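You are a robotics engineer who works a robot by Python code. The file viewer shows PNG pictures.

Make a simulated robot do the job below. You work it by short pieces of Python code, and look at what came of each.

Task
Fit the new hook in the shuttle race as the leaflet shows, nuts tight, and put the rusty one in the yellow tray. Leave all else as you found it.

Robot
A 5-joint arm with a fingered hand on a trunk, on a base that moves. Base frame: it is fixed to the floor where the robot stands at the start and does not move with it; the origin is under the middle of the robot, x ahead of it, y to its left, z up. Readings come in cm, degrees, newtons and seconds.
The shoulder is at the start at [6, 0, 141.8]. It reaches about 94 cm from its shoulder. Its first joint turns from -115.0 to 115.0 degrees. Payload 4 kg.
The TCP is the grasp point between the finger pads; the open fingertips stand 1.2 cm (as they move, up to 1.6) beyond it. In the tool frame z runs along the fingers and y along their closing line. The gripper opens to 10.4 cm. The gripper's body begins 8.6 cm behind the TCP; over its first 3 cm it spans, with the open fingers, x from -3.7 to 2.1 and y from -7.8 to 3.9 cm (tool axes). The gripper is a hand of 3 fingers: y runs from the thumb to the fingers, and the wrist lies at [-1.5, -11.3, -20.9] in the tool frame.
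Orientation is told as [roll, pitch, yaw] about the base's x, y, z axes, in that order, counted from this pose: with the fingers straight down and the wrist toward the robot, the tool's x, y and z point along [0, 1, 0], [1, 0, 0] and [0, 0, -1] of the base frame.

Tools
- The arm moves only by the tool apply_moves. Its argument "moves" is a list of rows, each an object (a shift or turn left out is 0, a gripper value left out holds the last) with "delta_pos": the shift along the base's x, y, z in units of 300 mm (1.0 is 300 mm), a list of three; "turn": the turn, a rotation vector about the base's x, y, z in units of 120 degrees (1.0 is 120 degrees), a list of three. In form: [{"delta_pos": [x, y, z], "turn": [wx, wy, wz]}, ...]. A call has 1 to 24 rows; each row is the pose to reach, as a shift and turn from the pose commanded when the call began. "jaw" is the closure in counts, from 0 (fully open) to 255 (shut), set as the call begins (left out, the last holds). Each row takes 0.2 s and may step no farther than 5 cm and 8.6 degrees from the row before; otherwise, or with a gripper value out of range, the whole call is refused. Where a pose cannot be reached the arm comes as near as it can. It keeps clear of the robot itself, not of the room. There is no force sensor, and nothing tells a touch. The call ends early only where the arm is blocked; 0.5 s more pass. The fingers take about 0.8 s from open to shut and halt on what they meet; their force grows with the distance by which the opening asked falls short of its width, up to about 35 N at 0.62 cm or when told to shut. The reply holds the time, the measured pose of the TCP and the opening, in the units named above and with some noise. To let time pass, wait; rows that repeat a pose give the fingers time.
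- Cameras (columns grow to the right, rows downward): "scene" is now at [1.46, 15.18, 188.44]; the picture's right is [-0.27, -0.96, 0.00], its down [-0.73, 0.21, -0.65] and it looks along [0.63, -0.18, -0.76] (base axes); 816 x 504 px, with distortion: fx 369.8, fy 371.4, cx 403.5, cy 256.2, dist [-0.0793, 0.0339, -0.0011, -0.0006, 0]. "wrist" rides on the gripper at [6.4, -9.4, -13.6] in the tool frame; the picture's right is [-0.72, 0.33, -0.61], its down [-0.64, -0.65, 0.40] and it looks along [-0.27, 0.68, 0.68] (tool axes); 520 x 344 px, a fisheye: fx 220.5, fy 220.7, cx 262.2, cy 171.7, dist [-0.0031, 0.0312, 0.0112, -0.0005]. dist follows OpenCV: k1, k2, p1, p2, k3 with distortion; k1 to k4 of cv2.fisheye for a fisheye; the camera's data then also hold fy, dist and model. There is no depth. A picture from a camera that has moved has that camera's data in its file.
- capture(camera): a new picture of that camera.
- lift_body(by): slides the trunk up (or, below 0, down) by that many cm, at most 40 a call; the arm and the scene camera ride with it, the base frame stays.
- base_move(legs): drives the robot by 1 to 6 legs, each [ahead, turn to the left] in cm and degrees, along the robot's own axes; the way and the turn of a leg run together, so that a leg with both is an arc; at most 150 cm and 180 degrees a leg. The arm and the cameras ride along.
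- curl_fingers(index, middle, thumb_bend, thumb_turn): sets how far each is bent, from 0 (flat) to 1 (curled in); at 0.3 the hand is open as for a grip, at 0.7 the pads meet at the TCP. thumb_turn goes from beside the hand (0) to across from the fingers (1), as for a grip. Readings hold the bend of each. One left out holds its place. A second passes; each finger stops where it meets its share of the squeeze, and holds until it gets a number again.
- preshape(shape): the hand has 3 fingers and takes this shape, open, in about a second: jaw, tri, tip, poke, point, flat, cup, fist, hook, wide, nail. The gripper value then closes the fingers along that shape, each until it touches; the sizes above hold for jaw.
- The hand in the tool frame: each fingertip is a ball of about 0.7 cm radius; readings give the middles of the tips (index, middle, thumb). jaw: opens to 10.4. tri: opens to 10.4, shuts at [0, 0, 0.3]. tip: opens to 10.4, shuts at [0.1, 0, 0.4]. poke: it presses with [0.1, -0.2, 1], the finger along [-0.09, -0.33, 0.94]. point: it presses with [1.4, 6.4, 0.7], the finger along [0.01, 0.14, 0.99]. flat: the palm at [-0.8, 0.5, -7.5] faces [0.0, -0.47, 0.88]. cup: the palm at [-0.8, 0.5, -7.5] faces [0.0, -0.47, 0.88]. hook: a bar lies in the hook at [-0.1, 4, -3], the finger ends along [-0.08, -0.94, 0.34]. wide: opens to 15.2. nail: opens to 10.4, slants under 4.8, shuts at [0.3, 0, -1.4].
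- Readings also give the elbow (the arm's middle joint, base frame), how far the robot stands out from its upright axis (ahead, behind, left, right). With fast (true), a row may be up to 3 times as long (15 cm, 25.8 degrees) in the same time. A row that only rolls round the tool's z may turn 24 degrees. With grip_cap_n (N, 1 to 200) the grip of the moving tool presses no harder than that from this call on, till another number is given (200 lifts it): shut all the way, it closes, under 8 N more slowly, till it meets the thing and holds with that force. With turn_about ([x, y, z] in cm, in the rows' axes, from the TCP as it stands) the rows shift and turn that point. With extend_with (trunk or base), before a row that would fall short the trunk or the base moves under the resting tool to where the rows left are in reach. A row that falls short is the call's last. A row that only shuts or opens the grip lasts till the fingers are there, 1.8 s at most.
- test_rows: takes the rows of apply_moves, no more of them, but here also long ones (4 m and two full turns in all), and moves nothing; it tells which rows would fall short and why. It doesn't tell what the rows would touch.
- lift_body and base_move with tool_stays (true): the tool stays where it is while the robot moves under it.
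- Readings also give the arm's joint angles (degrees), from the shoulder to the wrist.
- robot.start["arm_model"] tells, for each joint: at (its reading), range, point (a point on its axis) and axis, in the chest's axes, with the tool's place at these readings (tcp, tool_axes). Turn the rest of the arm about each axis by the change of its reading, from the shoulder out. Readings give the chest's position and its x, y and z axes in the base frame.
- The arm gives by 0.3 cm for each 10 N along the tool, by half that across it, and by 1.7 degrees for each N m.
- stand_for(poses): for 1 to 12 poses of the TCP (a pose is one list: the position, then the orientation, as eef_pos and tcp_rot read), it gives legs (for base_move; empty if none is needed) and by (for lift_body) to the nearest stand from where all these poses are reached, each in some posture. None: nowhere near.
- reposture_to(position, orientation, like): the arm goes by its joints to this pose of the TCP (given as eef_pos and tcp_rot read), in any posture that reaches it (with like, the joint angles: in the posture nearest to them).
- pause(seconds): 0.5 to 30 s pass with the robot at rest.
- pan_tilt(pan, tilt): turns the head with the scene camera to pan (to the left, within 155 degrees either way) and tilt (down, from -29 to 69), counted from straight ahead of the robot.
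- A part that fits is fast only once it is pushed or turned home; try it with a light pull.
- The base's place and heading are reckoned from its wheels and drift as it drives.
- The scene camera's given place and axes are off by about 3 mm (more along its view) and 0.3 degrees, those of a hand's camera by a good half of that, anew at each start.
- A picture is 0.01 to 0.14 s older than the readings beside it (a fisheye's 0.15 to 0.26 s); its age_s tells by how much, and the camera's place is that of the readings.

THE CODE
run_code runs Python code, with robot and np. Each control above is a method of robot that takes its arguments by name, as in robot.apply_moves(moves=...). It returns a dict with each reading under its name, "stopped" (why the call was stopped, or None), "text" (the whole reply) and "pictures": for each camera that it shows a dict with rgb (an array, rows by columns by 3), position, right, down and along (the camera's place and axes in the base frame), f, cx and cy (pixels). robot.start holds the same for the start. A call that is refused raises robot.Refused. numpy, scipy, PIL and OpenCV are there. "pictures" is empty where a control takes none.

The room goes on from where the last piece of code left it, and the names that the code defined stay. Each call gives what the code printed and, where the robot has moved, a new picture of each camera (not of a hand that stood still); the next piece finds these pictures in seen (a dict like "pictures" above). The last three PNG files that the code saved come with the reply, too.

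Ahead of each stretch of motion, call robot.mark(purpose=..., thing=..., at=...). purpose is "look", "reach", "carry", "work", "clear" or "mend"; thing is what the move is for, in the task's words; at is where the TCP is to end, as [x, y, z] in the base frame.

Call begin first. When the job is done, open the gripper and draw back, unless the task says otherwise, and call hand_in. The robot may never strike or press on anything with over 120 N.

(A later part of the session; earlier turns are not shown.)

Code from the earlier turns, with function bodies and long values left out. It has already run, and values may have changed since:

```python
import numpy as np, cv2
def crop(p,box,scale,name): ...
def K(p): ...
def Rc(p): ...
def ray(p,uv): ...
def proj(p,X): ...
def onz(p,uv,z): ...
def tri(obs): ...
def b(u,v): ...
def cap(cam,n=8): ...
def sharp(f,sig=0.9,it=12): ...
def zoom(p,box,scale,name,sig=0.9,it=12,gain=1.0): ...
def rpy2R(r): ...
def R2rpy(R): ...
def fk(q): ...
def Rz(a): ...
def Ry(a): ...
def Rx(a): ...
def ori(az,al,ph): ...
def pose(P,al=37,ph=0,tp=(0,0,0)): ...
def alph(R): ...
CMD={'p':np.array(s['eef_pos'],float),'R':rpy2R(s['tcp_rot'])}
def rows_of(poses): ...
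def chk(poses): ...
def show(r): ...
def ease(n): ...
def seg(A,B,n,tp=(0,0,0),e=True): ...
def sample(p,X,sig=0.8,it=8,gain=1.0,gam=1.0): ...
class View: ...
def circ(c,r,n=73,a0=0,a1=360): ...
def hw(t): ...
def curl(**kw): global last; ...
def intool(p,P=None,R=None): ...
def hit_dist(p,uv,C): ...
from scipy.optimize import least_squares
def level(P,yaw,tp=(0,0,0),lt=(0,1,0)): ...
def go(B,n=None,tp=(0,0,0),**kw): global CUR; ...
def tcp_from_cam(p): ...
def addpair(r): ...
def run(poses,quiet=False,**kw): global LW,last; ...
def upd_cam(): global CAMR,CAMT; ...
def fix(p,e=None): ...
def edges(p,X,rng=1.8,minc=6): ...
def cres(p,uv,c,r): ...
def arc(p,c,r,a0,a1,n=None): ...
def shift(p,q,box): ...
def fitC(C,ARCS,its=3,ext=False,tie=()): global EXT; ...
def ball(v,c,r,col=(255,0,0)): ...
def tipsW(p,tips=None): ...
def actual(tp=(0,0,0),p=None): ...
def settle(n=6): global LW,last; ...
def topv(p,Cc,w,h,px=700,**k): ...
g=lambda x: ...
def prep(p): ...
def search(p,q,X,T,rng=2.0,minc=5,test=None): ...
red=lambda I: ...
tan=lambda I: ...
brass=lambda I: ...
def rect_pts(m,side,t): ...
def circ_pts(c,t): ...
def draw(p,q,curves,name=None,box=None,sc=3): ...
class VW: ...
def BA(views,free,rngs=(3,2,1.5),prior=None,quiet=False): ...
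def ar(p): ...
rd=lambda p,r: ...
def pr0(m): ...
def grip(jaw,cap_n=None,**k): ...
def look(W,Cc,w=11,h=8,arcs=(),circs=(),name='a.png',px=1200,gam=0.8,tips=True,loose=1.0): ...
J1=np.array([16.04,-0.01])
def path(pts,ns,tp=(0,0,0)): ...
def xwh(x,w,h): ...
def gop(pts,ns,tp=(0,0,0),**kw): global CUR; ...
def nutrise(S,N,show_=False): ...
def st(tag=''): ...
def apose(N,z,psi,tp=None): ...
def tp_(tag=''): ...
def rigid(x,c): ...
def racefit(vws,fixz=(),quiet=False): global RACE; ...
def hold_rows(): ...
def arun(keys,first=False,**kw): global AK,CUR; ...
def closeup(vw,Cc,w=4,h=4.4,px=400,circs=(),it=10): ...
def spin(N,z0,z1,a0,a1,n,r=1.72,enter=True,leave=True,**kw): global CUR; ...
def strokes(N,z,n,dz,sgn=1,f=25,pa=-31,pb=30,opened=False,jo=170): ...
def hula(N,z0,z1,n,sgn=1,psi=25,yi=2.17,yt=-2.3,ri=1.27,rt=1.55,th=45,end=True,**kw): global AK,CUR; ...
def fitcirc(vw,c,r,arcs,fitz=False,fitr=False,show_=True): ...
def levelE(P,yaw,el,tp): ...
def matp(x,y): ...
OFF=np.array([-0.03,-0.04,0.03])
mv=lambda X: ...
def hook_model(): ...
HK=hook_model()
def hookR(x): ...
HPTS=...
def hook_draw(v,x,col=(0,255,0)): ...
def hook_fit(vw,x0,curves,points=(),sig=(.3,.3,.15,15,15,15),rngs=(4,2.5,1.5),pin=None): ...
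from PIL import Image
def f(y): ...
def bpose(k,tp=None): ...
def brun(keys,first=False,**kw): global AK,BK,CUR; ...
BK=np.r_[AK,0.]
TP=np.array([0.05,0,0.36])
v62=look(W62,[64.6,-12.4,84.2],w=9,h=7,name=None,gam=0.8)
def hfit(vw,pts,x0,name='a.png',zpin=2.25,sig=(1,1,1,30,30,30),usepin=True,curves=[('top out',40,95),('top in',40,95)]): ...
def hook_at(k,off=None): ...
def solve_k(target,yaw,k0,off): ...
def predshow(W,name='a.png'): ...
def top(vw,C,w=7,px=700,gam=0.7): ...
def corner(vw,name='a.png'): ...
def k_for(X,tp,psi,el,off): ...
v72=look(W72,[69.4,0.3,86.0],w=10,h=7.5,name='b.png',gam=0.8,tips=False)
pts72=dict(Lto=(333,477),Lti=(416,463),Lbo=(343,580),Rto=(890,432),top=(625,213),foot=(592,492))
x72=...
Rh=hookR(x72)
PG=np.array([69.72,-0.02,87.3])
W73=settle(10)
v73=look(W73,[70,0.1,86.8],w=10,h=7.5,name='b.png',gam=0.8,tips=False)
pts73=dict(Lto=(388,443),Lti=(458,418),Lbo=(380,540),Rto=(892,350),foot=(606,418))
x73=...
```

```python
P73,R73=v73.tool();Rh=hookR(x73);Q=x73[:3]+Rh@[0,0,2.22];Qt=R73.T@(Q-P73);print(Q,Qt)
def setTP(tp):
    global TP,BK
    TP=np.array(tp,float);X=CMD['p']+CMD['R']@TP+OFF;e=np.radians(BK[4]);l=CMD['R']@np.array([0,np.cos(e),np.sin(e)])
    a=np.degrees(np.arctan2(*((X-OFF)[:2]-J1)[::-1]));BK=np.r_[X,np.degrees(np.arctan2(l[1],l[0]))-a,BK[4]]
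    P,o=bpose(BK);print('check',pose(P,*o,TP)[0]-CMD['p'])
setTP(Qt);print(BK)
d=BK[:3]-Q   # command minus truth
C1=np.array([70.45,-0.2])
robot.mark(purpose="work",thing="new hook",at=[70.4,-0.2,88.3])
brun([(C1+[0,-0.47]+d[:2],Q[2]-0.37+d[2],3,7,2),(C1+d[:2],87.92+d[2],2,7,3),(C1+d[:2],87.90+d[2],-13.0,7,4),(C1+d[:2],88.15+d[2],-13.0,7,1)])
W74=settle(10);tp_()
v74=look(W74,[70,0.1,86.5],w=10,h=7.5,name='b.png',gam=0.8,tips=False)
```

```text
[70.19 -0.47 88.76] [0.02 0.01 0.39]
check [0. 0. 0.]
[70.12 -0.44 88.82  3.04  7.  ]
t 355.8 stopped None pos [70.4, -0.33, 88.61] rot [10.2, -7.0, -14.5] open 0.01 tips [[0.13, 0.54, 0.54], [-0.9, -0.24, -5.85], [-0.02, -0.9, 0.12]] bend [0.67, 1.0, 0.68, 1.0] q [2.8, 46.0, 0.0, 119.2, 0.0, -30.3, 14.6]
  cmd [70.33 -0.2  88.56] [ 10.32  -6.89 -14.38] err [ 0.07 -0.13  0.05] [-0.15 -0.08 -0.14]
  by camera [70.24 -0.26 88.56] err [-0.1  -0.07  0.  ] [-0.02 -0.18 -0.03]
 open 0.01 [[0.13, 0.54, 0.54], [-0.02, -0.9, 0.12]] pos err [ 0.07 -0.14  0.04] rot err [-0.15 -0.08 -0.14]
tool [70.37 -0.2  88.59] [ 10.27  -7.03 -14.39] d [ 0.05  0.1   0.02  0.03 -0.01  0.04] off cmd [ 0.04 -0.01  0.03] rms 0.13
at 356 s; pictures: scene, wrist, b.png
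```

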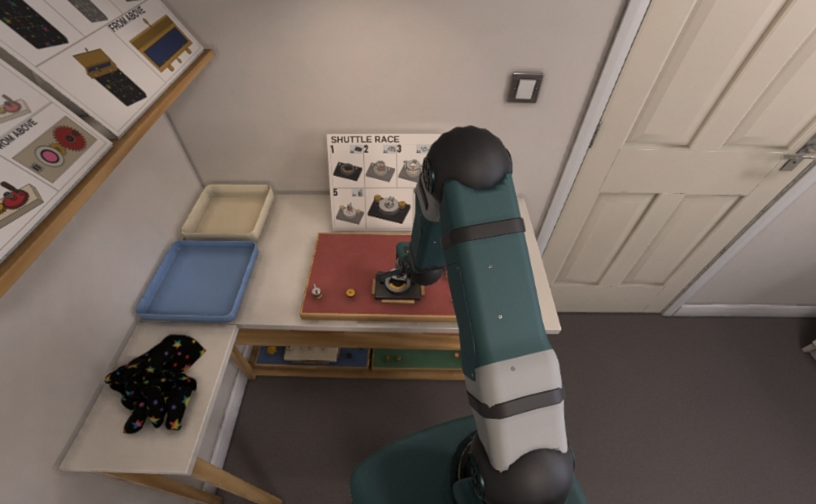

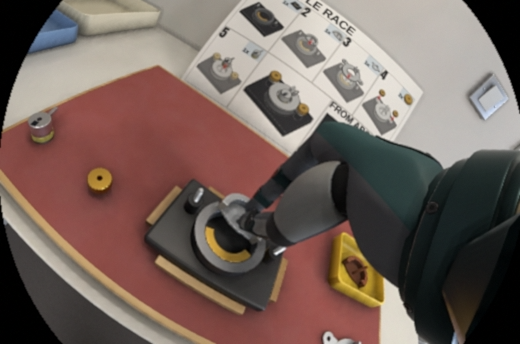

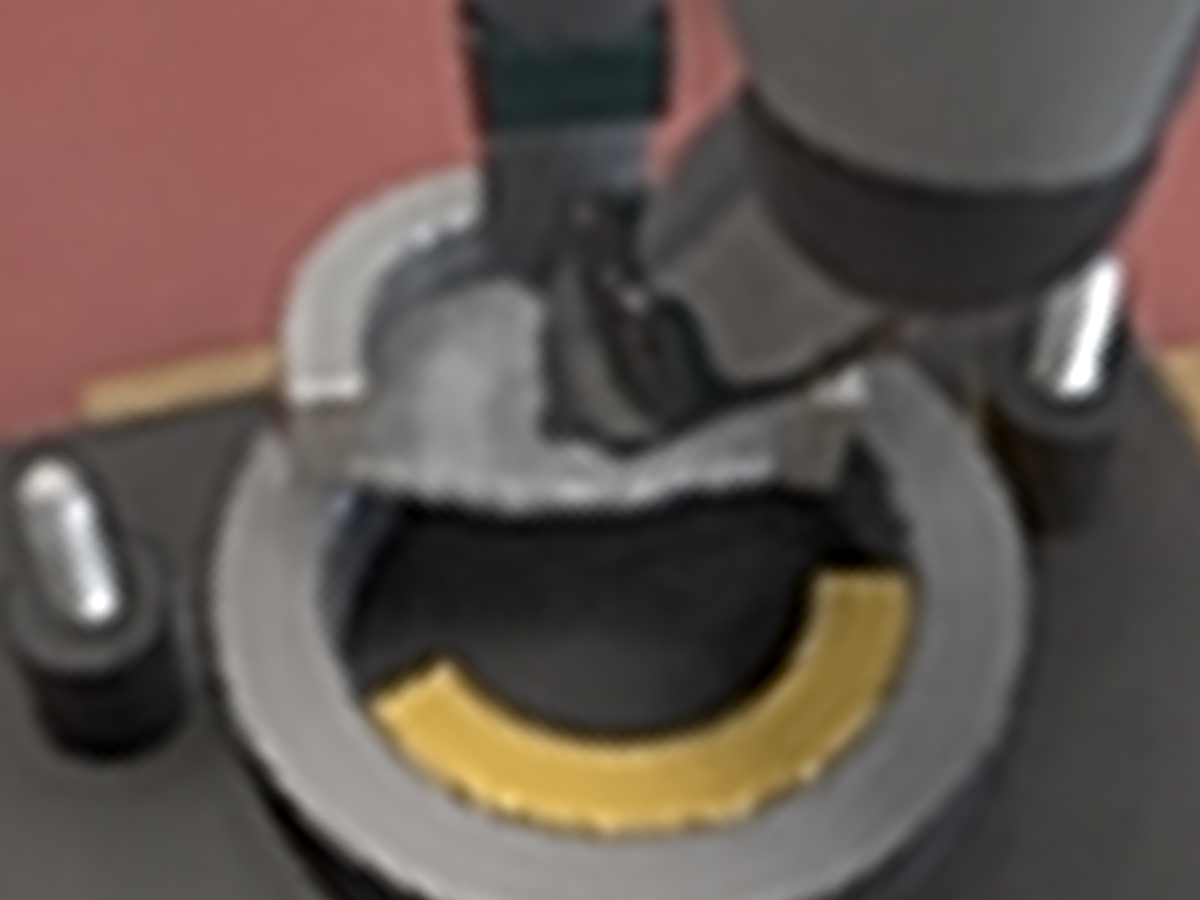

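```python
pts74=dict(Lto=(290,405),Lti=(364,397),Lbo=(300,482),Rto=(864,402),Rbo=(838,492))
x74=hfit(v74,pts74,[70.5,0.1,86.0,3,0,-25],sig=(1,1,1,20,10,30),usepin=False,name='c.png',curves=[('top out',10,90),('top in',20,90)])
P74,R74=v74.tool();Q=P74+R74@TP;print('Q',Q,hookR(x74).T@(Q-x74[:3]))
U=[(n,np.array(v74.v.uv(*p))) for n,p in pts74.items()]
x74=hook_fit(v74,x74,[('top out',10,90),('top in',20,90)],U,sig=(1,1,1,20,10,30),rngs=(1.5,1.2),pin=(Q,2.22))
v=View(v74.pic(),x74[:3]+[0,0,1.2],8,h=6,px=1200,gam=0.8);hook_draw(v,x74);v.save('a.png')
```

```text
hook [70.62, 0.01, 85.86, 2.71, -0.02, -31.13] +- [0.14, 0.1, 0.22, 3.52, 2.78, 2.55] med 0.13
hook [70.43, 0.24, 86.22, 7.78, -0.62, -26.35] +- [0.12, 0.07, 0.14, 2.03, 1.14, 1.74] med 0.54
pinch [70.27 -0.06 88.26] in hook [-0.12 -0.08  2.07] axis in tool [ 0.04  0.14 -0.99] lowest 85.9104570216415
Q [70.45 -0.14 88.21] [ 0.08 -0.08  2.03]
hook [70.56, 0.19, 86.05, 7.89, -0.91, -25.92] +- [0.06, 0.04, 0.07, 1.63, 1.07, 1.6] med 0.56
at 356 s; pictures: c.png, a.png
```

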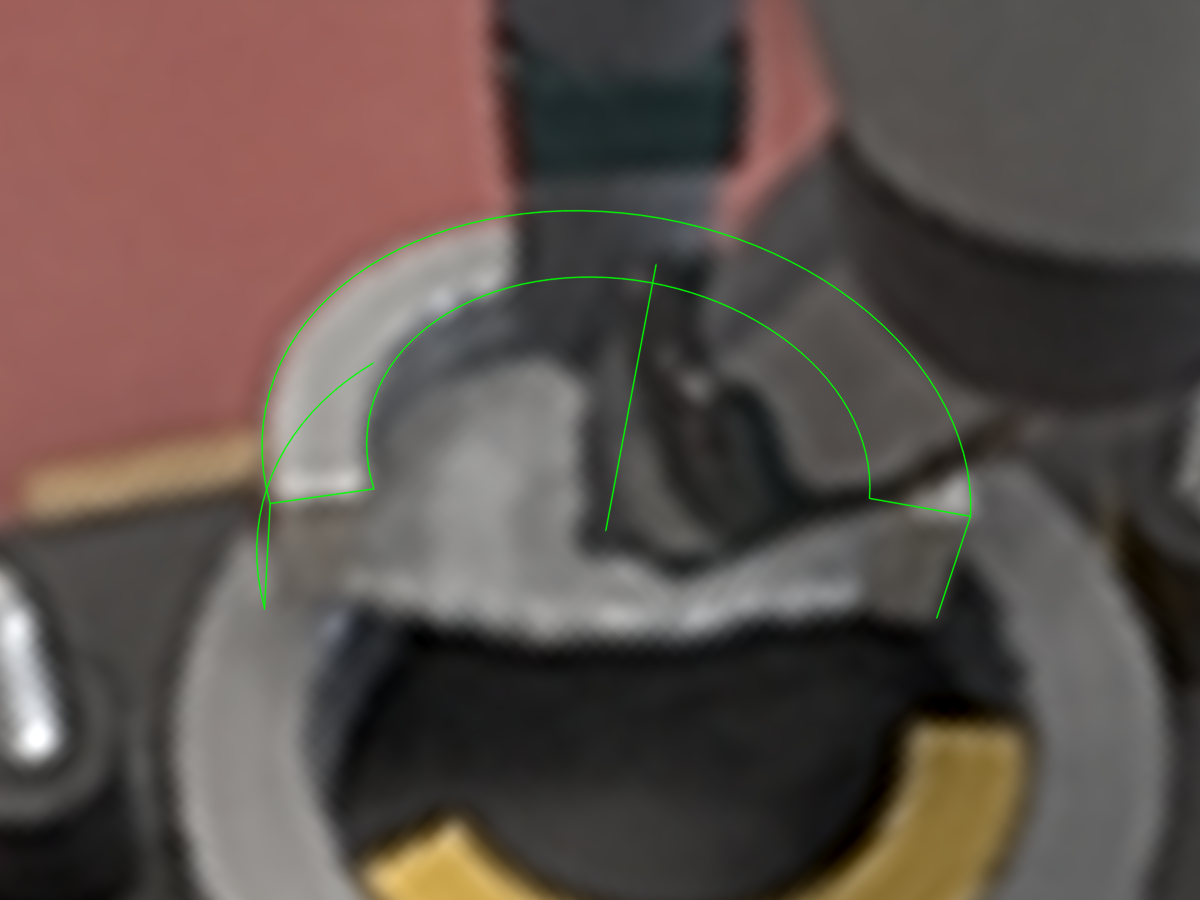

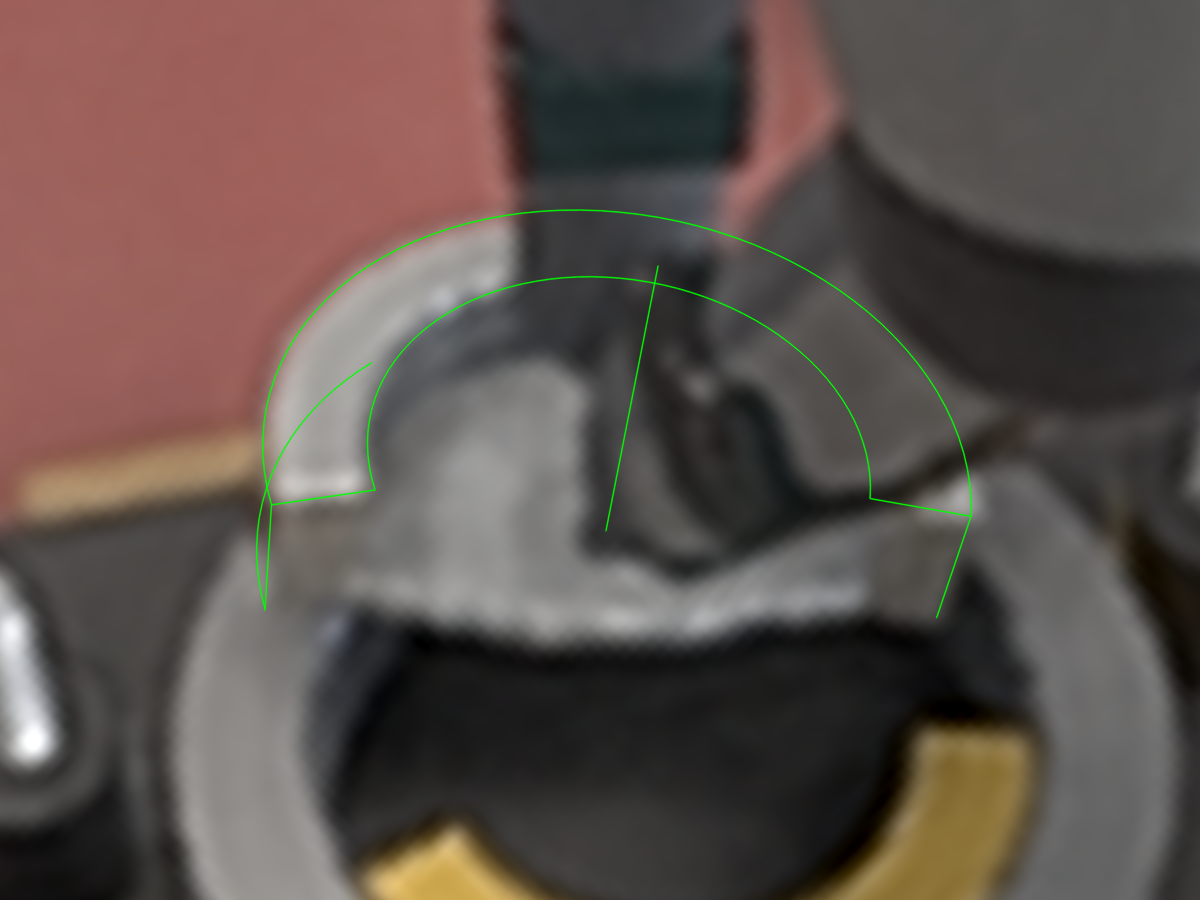

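```python
d=BK[:3]-Q;print(d)
C2=np.array([70.38,-0.02])
robot.mark(purpose="work",thing="new hook",at=[70.35,0.0,88.3])
brun([(C2+d[:2],88.2+d[2],-3.5,7,3),(C2+d[:2],87.86+d[2],-3.5,7,2)])
W75=settle(12);tp_()
v75=look(W75,[70,0.1,86.3],w=8.5,h=6.5,name='b.png',gam=0.8,tips=False)
```

```text
[-0.07 -0.03 -0.  ]
t 357.6 stopped None pos [70.14, -0.04, 88.2] rot [1.8, -7.2, -3.7] open 0.01 tips [[0.13, 0.54, 0.54], [-0.9, -0.24, -5.85], [-0.02, -0.9, 0.12]] bend [0.67, 1.0, 0.68, 1.0] q [1.8, 46.0, 0.0, 118.2, 0.0, -28.4, 2.4]
  cmd [70.28 -0.03 88.22] [ 1.67 -7.   -3.71] err [-0.14 -0.01 -0.02] [ 0.11 -0.21  0.02]
  by camera [70.32 -0.01 88.2 ] err [ 0.04  0.02 -0.02] [-0.05 -0.21  0.06]
 open 0.01 [[0.13, 0.54, 0.54], [-0.02, -0.9, 0.12]] pos err [-0.13  0.   -0.03] rot err [ 0.11 -0.21  0.02]
tool [70.28 -0.02 88.25] [ 1.7  -7.21 -3.69] d [ 0.05 -0.    0.06 -0.03  0.   -0.01] off cmd [0.   0.01 0.03] rms 0.12
at 358 s; pictures: scene, wrist, b.png
```

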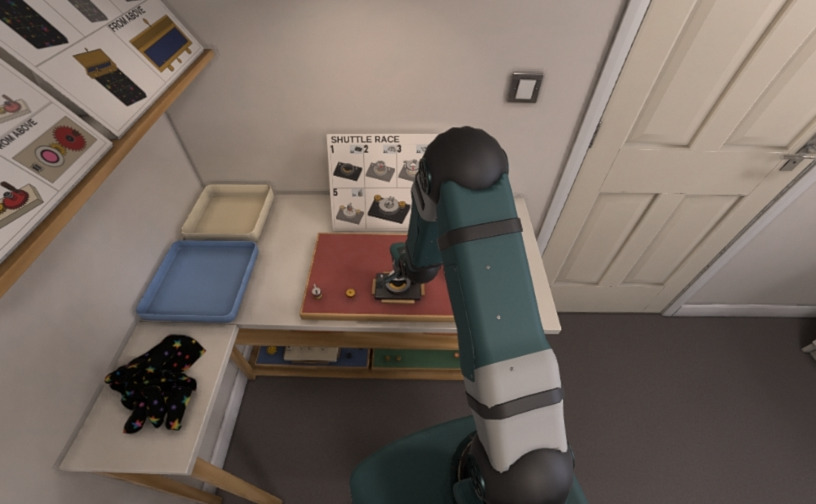

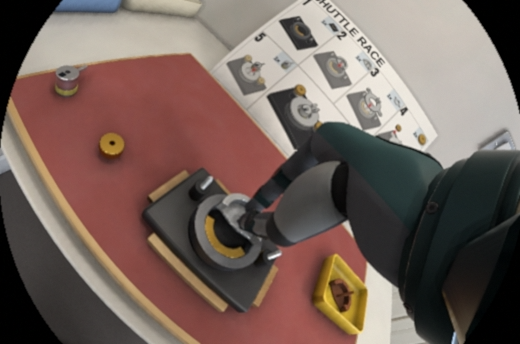

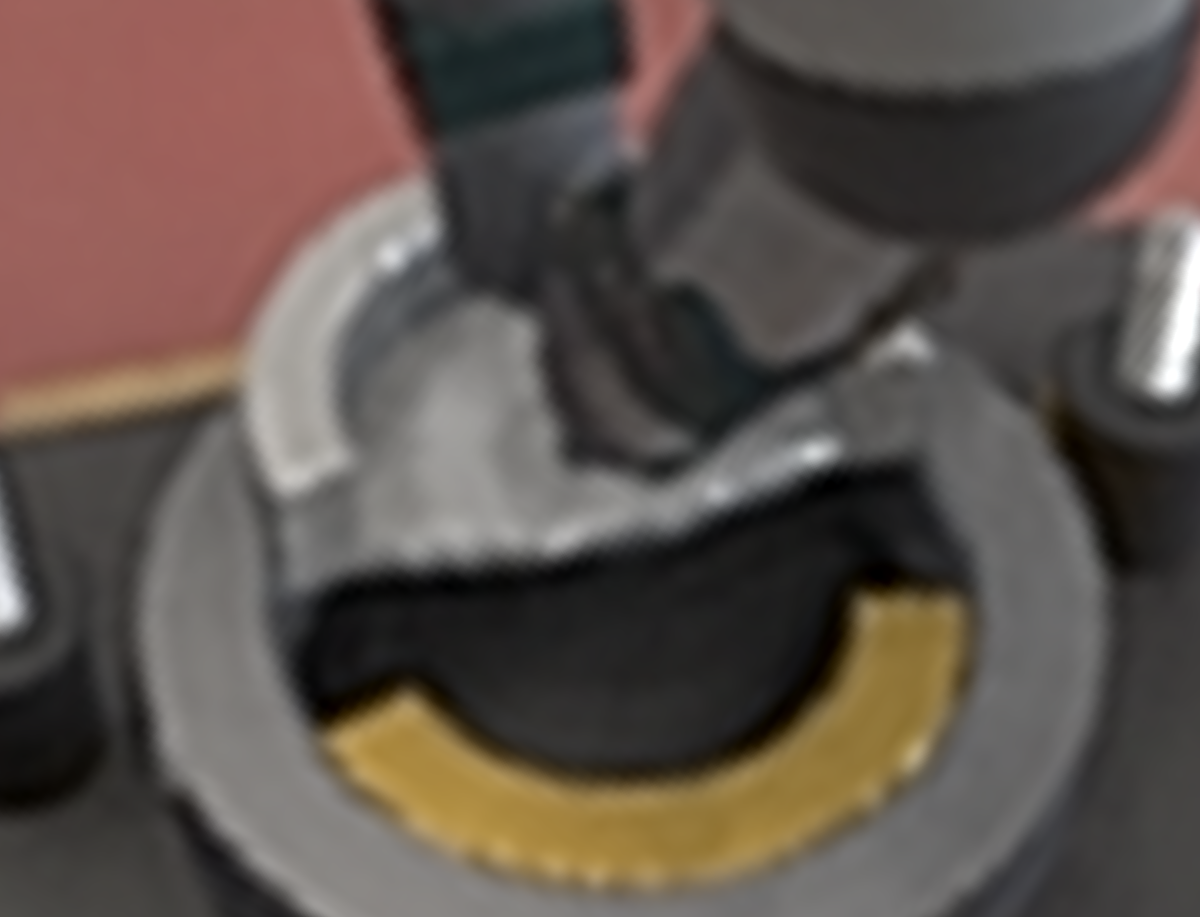

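```python
pts75=dict(Lto=(276,502),Lti=(356,468),Lbo=(288,598),Rto=(934,360),Rbo=(915,463),foot=(588,447))
x75f=hfit(v75,pts75,[70.45,0.0,85.73,0,0,-17],sig=(1,1,1,20,10,30),usepin=False,name='c.png',curves=[('top out',10,90),('top in',20,90)])
x75=hfit(v75,pts75,[70.45,0.0,85.73,0,0,-17],sig=(1,1,.02,.5,.5,30),usepin=False,name='c.png',curves=[('top out',10,90),('top in',20,90)])
P75,R75=v75.tool();print('Q',P75+R75@TP)
# top view turned so that the race axis points up
def topturn(vw,z,C=(69.39,0.29),yaw=-16.85,w=7,px=1050,gam=0.7):
    g=(np.arange(px)+.5)/px*w-w/2;B,A=np.meshgrid(-g,-g);c,s_=np.cos(np.radians(yaw)),np.sin(np.radians(yaw))
    X=np.stack([C[0]+c*A-s_*B,C[1]+s_*A+c*B,np.full_like(A,z)],-1).reshape(-1,3);p=vw.pic();uv=proj(p,X).reshape(px,px,2).astype(np.float32)
    im=cv2.remap(p.get('f32',p['rgb']).astype(np.float32),uv[...,0],uv[...,1],cv2.INTER_CUBIC);im=(np.clip(im/255,0,1)**gam*255).astype(np.uint8)
    for i in range(-3,4):
        k=int(px/2+i*px/w);im[k,::4]=(0,255,0);im[::4,k]=(0,255,0)
    return im
import cv2
Image.fromarray(topturn(v75,85.73)).save('a.png');Image.fromarray(topturn(v75,85.57)).save('t.png')
```

```text
hook [70.22, 0.05, 85.86, -0.77, -1.49, -16.03] +- [0.13, 0.1, 0.19, 2.18, 2.49, 1.81] med 0.23
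hook [70.2, 0.09, 85.9, -0.47, -0.18, -15.84] +- [0.11, 0.06, 0.12, 1.68, 1.21, 1.42] med 0.45
pinch [70.15  0.05 87.9 ] in hook [-0.03 -0.07  2.  ] axis in tool [ 0.04  0.12 -0.99] lowest 85.90568666121203
hook [70.29, 0.01, 85.73, -0.11, -0.01, -15.92] +- [0.03, 0.02, 0.02, 0.5, 0.49, 0.83] med 0.18
hook [70.35, 0.04, 85.74, -0.16, -0.03, -15.12] +- [0.02, 0.02, 0.02, 0.48, 0.45, 0.96] med 0.39
pinch [70.15  0.05 87.9 ] in hook [-0.19 -0.04  2.17] axis in tool [ 0.03  0.12 -0.99] lowest 85.74929644587635
Q [70.34  0.   87.86]
at 358 s; pictures: c.png, a.png, t.png
```

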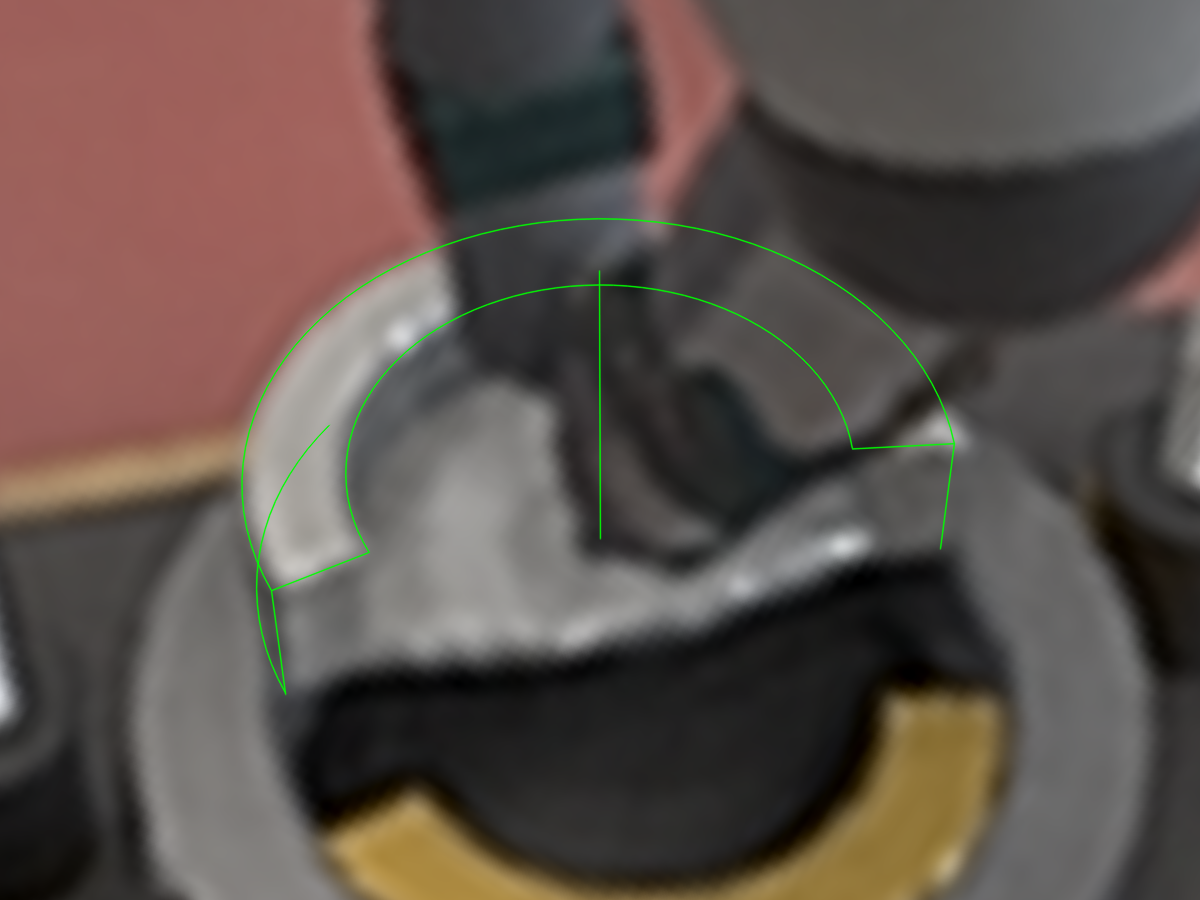

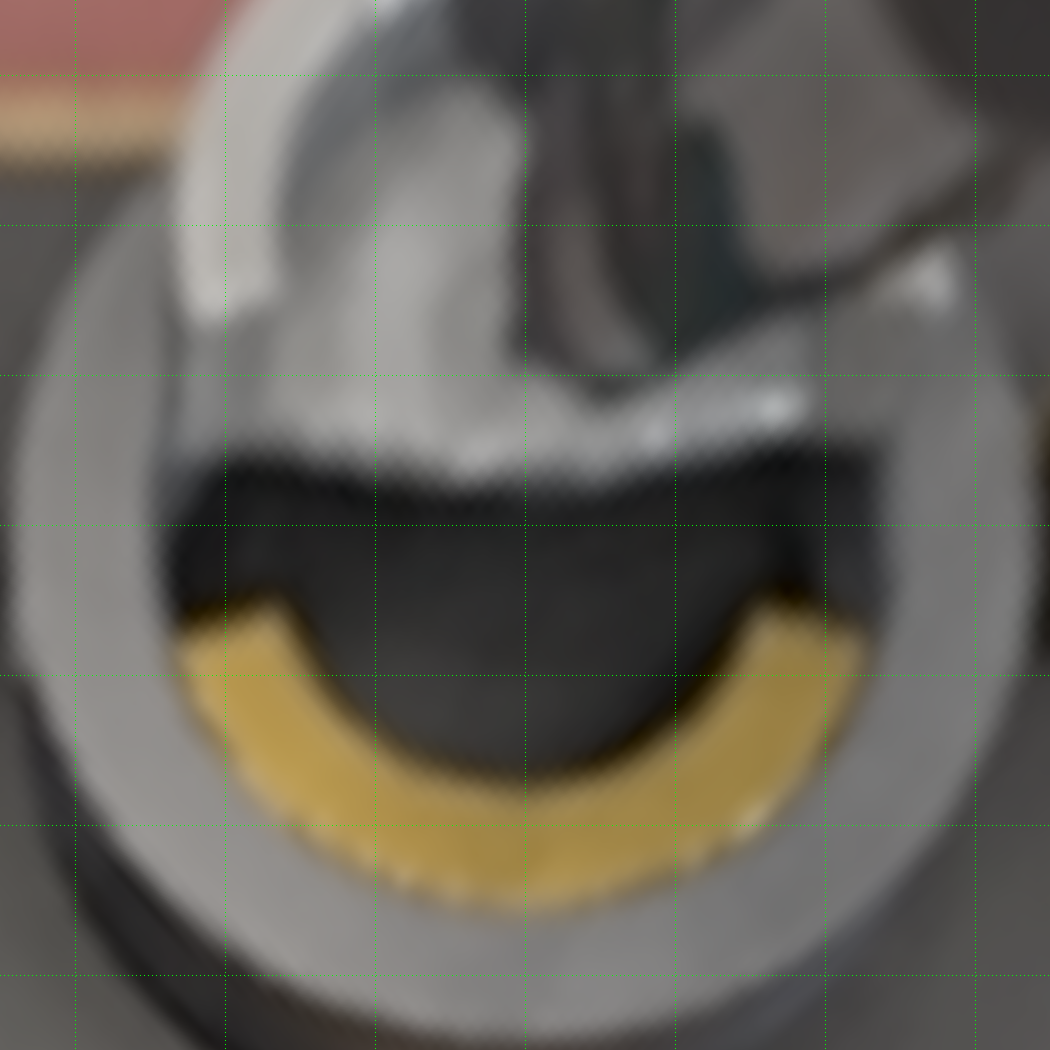

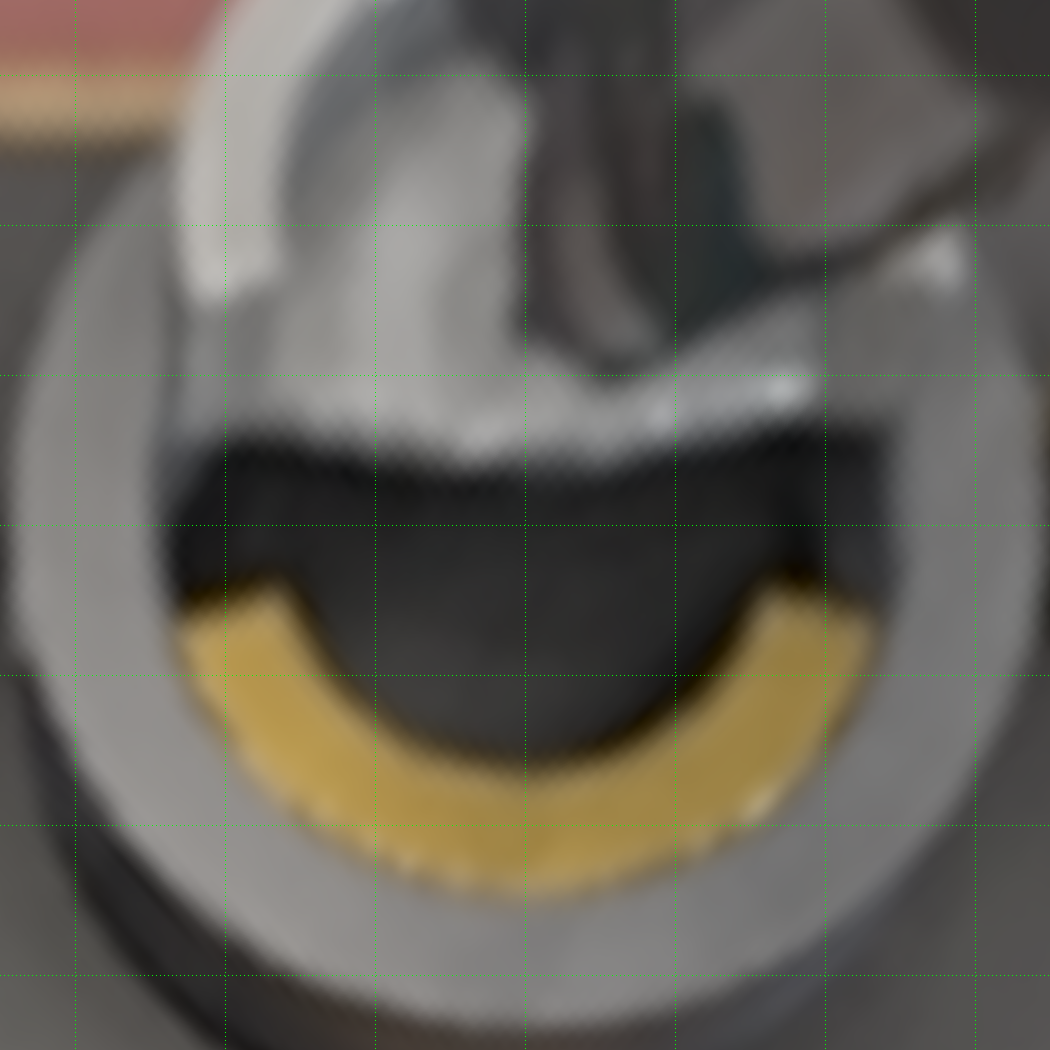

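```python
x75m=np.array([70.31,0.04,85.77,-0.3,-0.2,-15.5])
HIN=R75.T@(x75m[:3]-P75);HINR=R75.T@hookR(x75m);off=P75-CMD['p']
AX=np.array([np.cos(np.radians(-16.85)),np.sin(np.radians(-16.85))])
def k_ins(s_,zc,th,yaw=-16.85,lat=0):
    tgt=np.r_[np.array([69.39,0.29])+s_*AX+lat*np.array([-AX[1],AX[0]]),zc];ax=-np.sin(np.radians(th))*AX
    def f(k):
        h,y,a=hook_at(k,off);return np.r_[(h-tgt)*10,(y-yaw)*0.5,(a[:2]-ax)*57.3*0.5]
    k=least_squares(f,BK+[0,0,0,0,th],diff_step=1e-4).x;print(k.round(2),[np.round(q,2) for q in hook_at(k,off)]);return k
key=lambda k,n:(k[:2],k[2],k[3],k[4],n)
k0=k_ins(0.6,85.80,6);kA=k_ins(0.32,85.56,13)
robot.mark(purpose="carry",thing="new hook",at=[kA[0],kA[1],kA[2]+.35])
brun([key(k0,2),key(kA,3)])
W76=settle(12);tp_();v76=predshow(W76)
Image.fromarray(topturn(v76,85.57)).save('t.png')
```

```text
[69.76  0.02 87.88 -3.48 12.82] [array([69.96,  0.11, 85.8 ]), np.float64(-15.68), array([-0.1 ,  0.01,  0.99])]
[69.25  0.14 87.61 -2.52 19.65] [array([69.7 ,  0.19, 85.56]), np.float64(-14.89), array([-0.22,  0.02,  0.98])]
t 359.5 stopped None pos [69.19, 0.16, 87.89] rot [1.4, -19.8, -2.9] open 0.01 tips [[0.11, 0.57, 0.46], [-0.9, -0.24, -5.85], [-0.02, -0.9, 0.12]] bend [0.67, 1.0, 0.68, 1.0] q [1.6, 49.9, 0.0, 125.0, 0.0, -51.6, 1.5]
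  cmd [69.14  0.16 87.94] [  1.25 -19.65  -2.74] err [ 0.05 -0.   -0.05] [ 0.14 -0.16 -0.11]
  by camera [69.    0.07 87.94] err [-0.13 -0.09 -0.  ] [ 0.11 -0.05 -0.09]
 open 0.01 [[0.11, 0.57, 0.46], [-0.02, -0.9, 0.12]] pos err [ 0.08 -0.01 -0.04] rot err [ 0.14 -0.16 -0.11]
tool [69.15  0.17 87.93] [  1.39 -19.77  -2.9 ] d [ 0.03  0.07 -0.01 -0.01 -0.01 -0.01] off cmd [ 0.02  0.01 -0.02] rms 0.2
[ 69.72   0.2   85.51  -1.24 -12.62 -15.04]
at 360 s; pictures: scene, wrist, b.png, a.png, t.png
```

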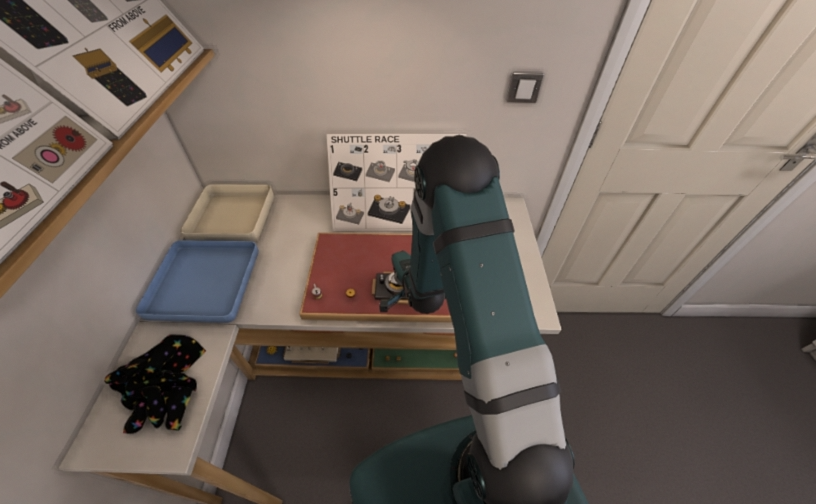

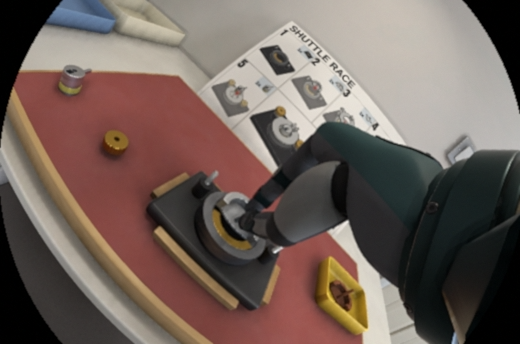

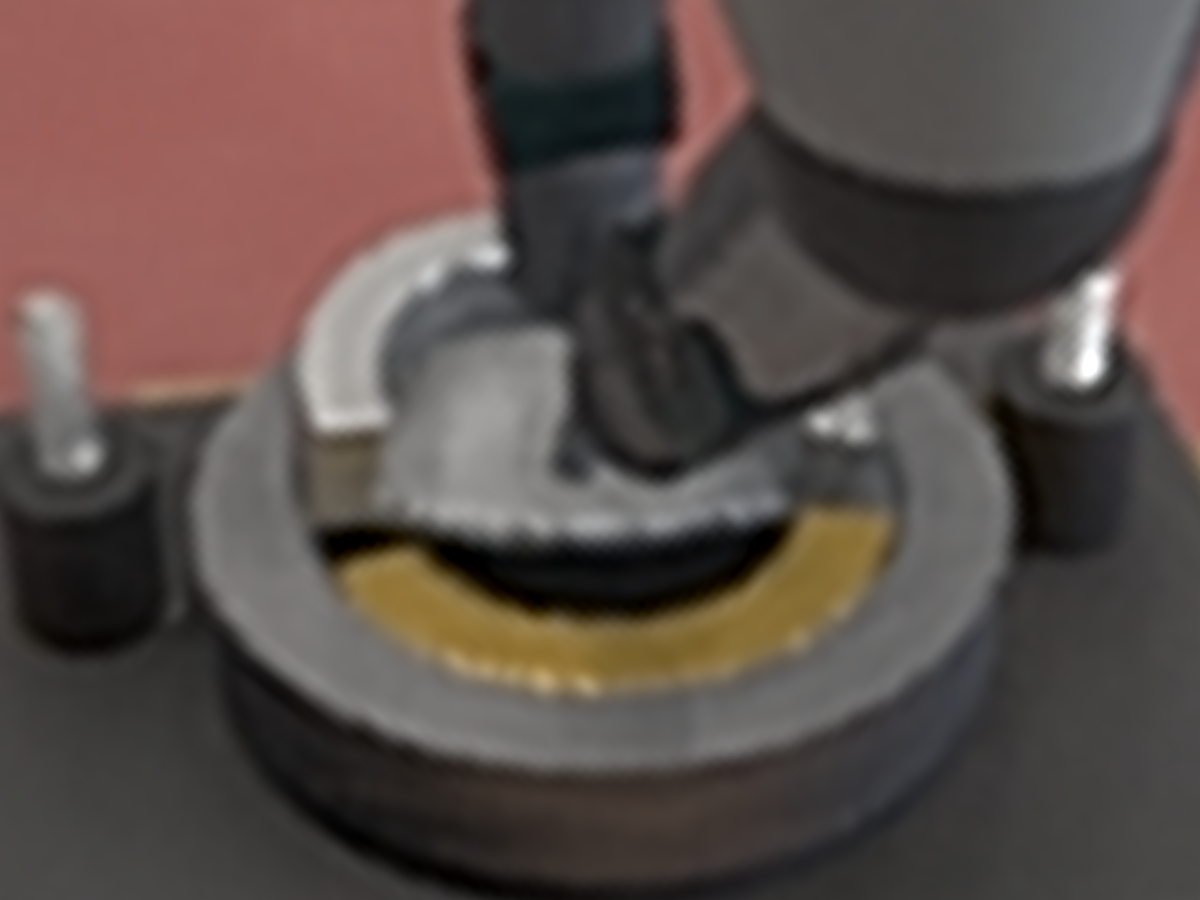

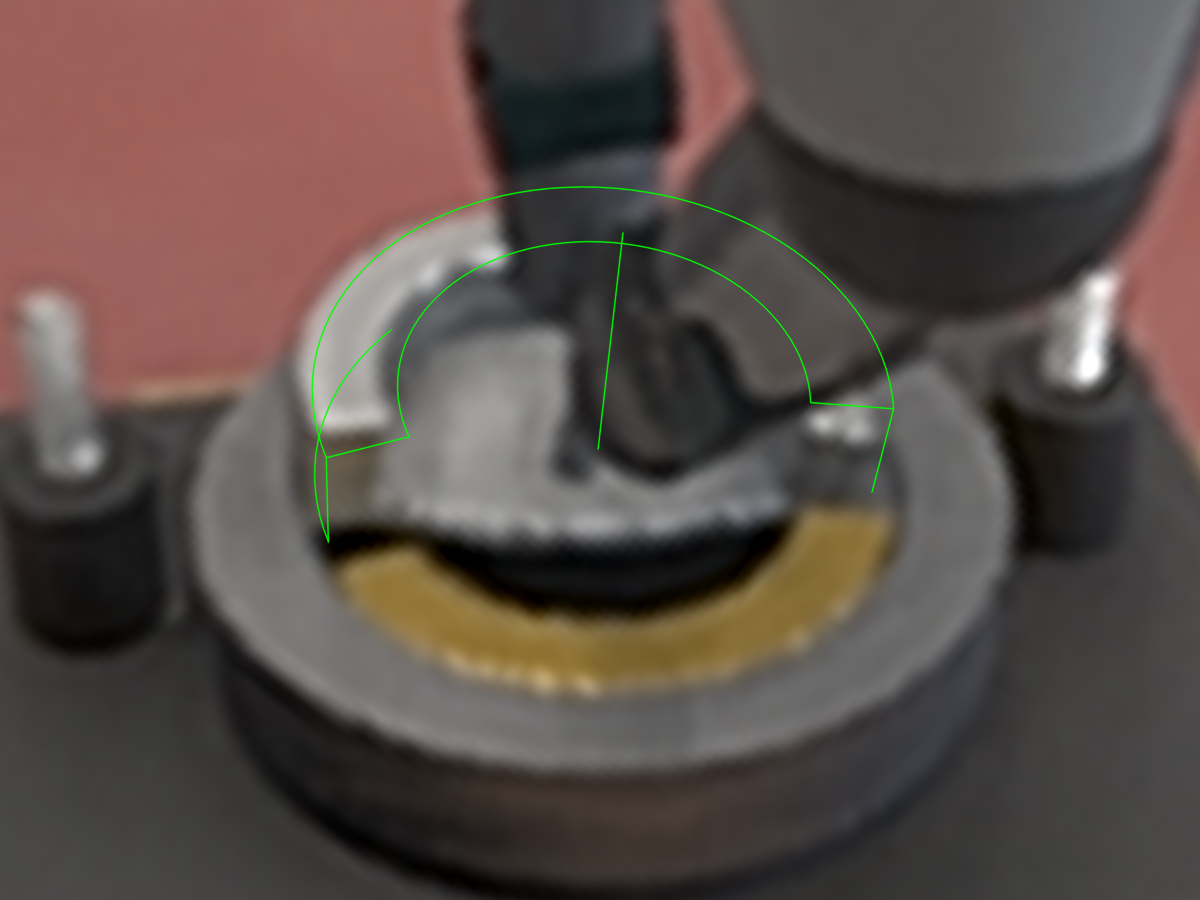

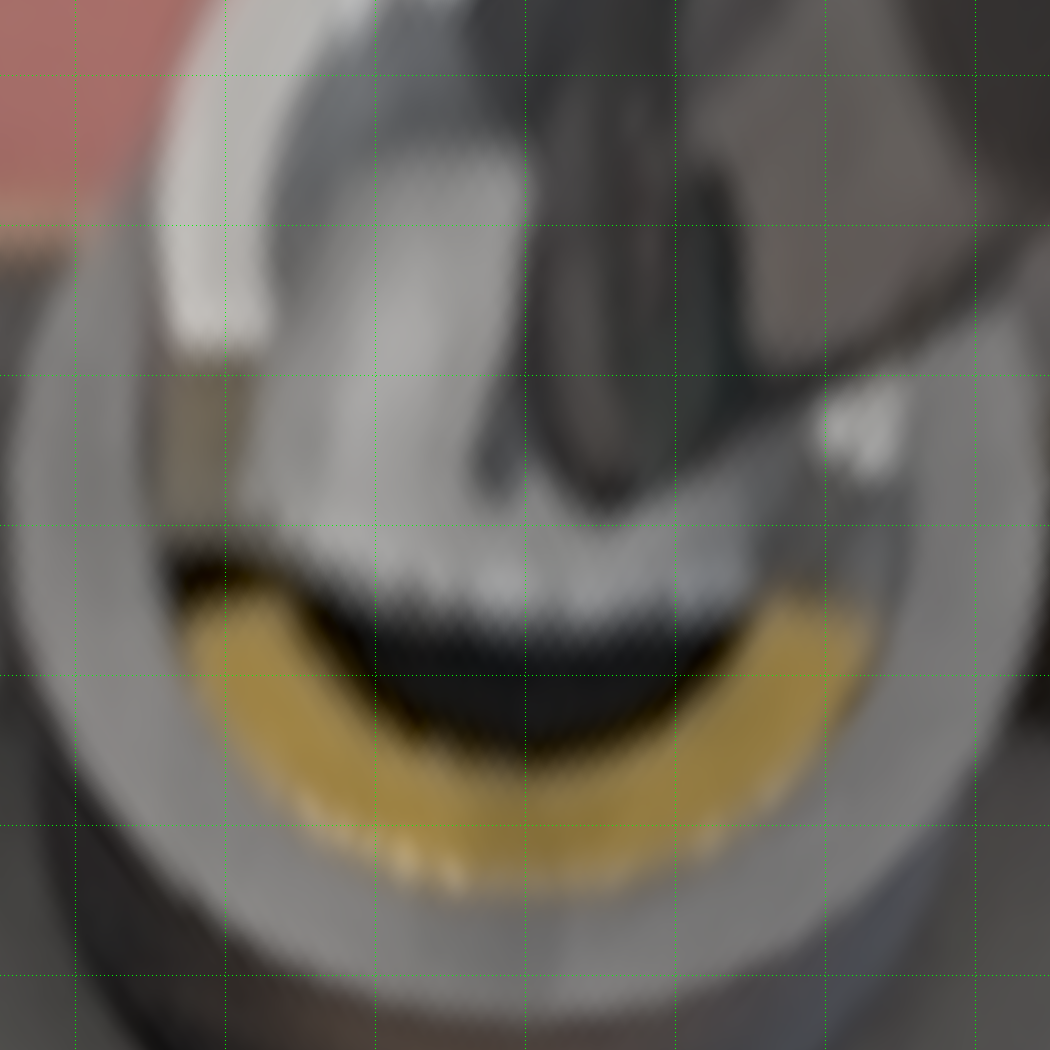

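```python
pts76=dict(Lto=(313,435),Lti=(392,428),Lbo=(314,527),Rto=(876,445),foot=(572,463))
x76=hfit(v76,pts76,[69.7,0.3,85.5,3,-8,-19],sig=(1,1,.1,20,10,30),usepin=False,name='c.png',curves=[('top out',10,90),('top in',20,90)])
def clear_(x):
    Rh=hookR(x);c=np.array([69.39,0.29]);LA=np.array([-AX[1],AX[0]]);print('s,lat',(x[:2]-c)@AX,(x[:2]-c)@LA)
    for a in (102,90,60,30,0,-30,-60,-90,-102):
        X=Rh@HK['bot out'](np.array([a*1.]))[0][0]+x[:3];print(a,'z',X[2].round(2),'r',np.hypot(*(X[:2]-c)).round(2),end=' | ')
    print()
    for sg in (1,-1):
        X=Rh@[-0.42,1.63*sg,0]+x[:3];print('corner',sg,'s',((X[:2]-c)@AX).round(2),'lat',((X[:2]-c)@LA).round(2),'z',X[2].round(2))
clear_(x76)
```

```text
hook [69.7, 0.43, 85.44, 5.78, -11.71, -16.0] +- [0.15, 0.1, 0.11, 2.5, 3.47, 2.33] med 0.25
hook [69.76, 0.48, 85.42, 7.49, -10.12, -13.3] +- [0.13, 0.06, 0.09, 1.36, 1.07, 1.63] med 0.47
pinch [69.1   0.23 87.6 ] in hook [-0.27 -0.02  2.27] axis in tool [-0.11  0.17 -0.98] lowest 84.98353376487032
s,lat 0.3016457963988993 0.28706798506660786
102 z 85.76 r 2.58 | 90 z 85.84 r 2.64 | 60 z 85.96 r 2.72 | 30 z 85.93 r 2.75 | 0 z 85.78 r 2.69 | -30 z 85.53 r 2.56 | -60 z 85.27 r 2.35 | -90 z 85.04 r 2.12 | -102 z 84.98 r 2.04 | 
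corner 1 s -0.23 lat 1.87 z 85.64
corner -1 s 0.01 lat -1.34 z 85.09
at 360 s; pictures: c.png
```

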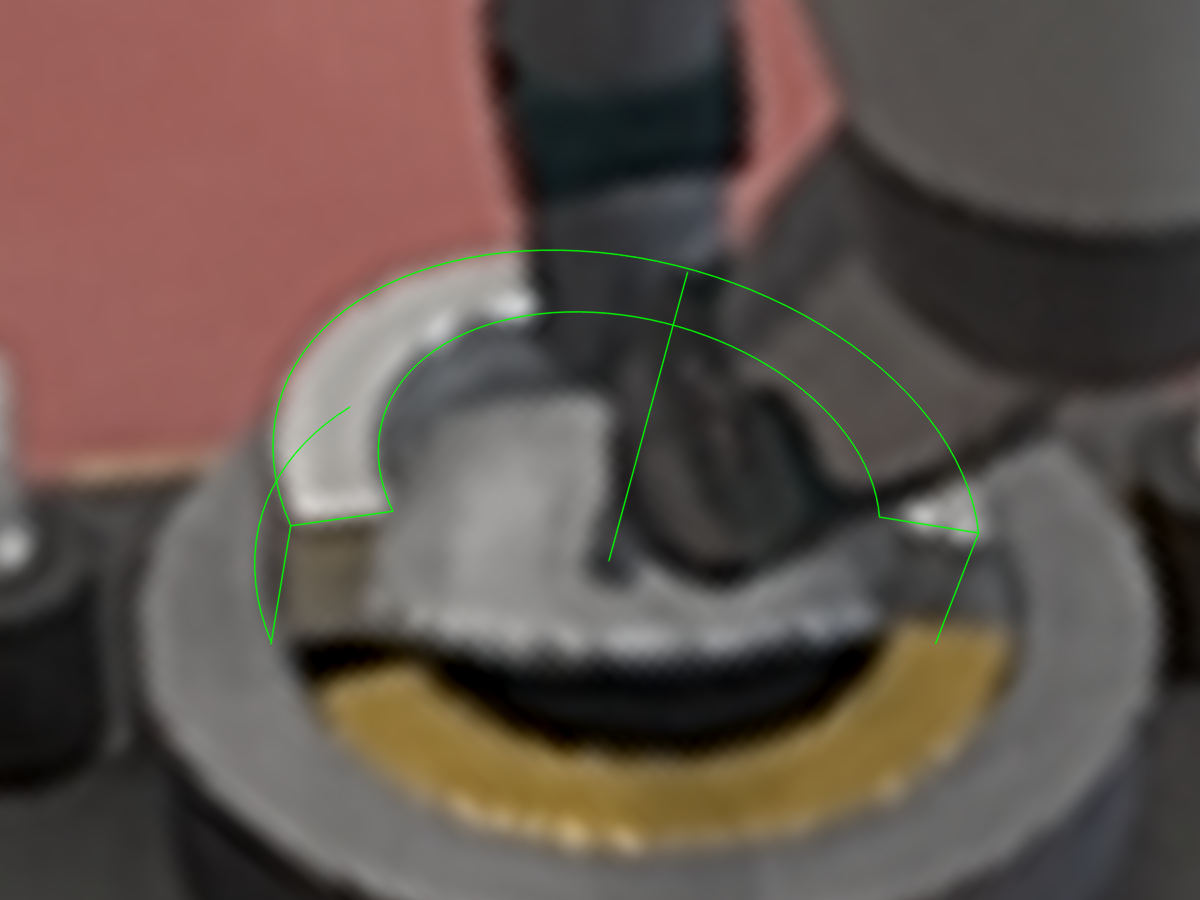

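```python
LA=np.array([-AX[1],AX[0]]);kb=BK.copy()
def kd(ds,dl,dz,dpsi=0,de=0,k=None):
    k=(kb if k is None else k).copy();k[:2]+=ds*AX+dl*LA;k[2]+=dz;k[3]+=dpsi;k[4]+=de;return k
robot.mark(purpose="work",thing="new hook",at=[69.05,-0.1,87.65])
brun([key(kd(0,-0.05,0.25),1),key(kd(-0.02,-0.27,0.22),2),key(kd(-0.10,-0.27,-0.25),3)])
x76m=np.array([69.73,0.45,85.43,6.6,-11,-14.7]);P76,R76=v76.tool();HIN=R76.T@(x76m[:3]-P76);HINR=R76.T@hookR(x76m)
W77=settle(12);tp_();v77=predshow(W77)
Image.fromarray(topturn(v77,85.57)).save('t.png')
```

```text
t 361.5 stopped None pos [68.92, -0.05, 87.82] rot [1.2, -19.7, -3.0] open 0.01 tips [[0.09, 0.49, 0.53], [-0.9, -0.24, -5.85], [0.12, -0.94, 0.23]] bend [0.67, 1.0, 0.68, 1.0] q [1.8, 50.2, 0.0, 125.2, 0.0, -52.1, 1.4]
  cmd [68.96 -0.07 87.69] [  1.24 -19.65  -2.98] err [-0.04  0.02  0.13] [-0.04 -0.05 -0.03]
  by camera [68.84 -0.14 87.77] err [-0.12 -0.07  0.07] [ 0.03 -0.15 -0.02]
 open 0.01 [[0.09, 0.49, 0.53], [0.12, -0.94, 0.23]] pos err [-0.03  0.02  0.13] rot err [-0.04 -0.05 -0.03]
tool [68.93  0.02 87.75] [  1.25 -19.75  -3.02] d [ 0.04  0.12 -0.05  0.   -0.   -0.01] off cmd [-0.04  0.08  0.06] rms 0.18
[ 69.5    0.28  85.25   6.38 -10.91 -15.57]
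at 362 s; pictures: scene, wrist, b.png, a.png, t.png
```

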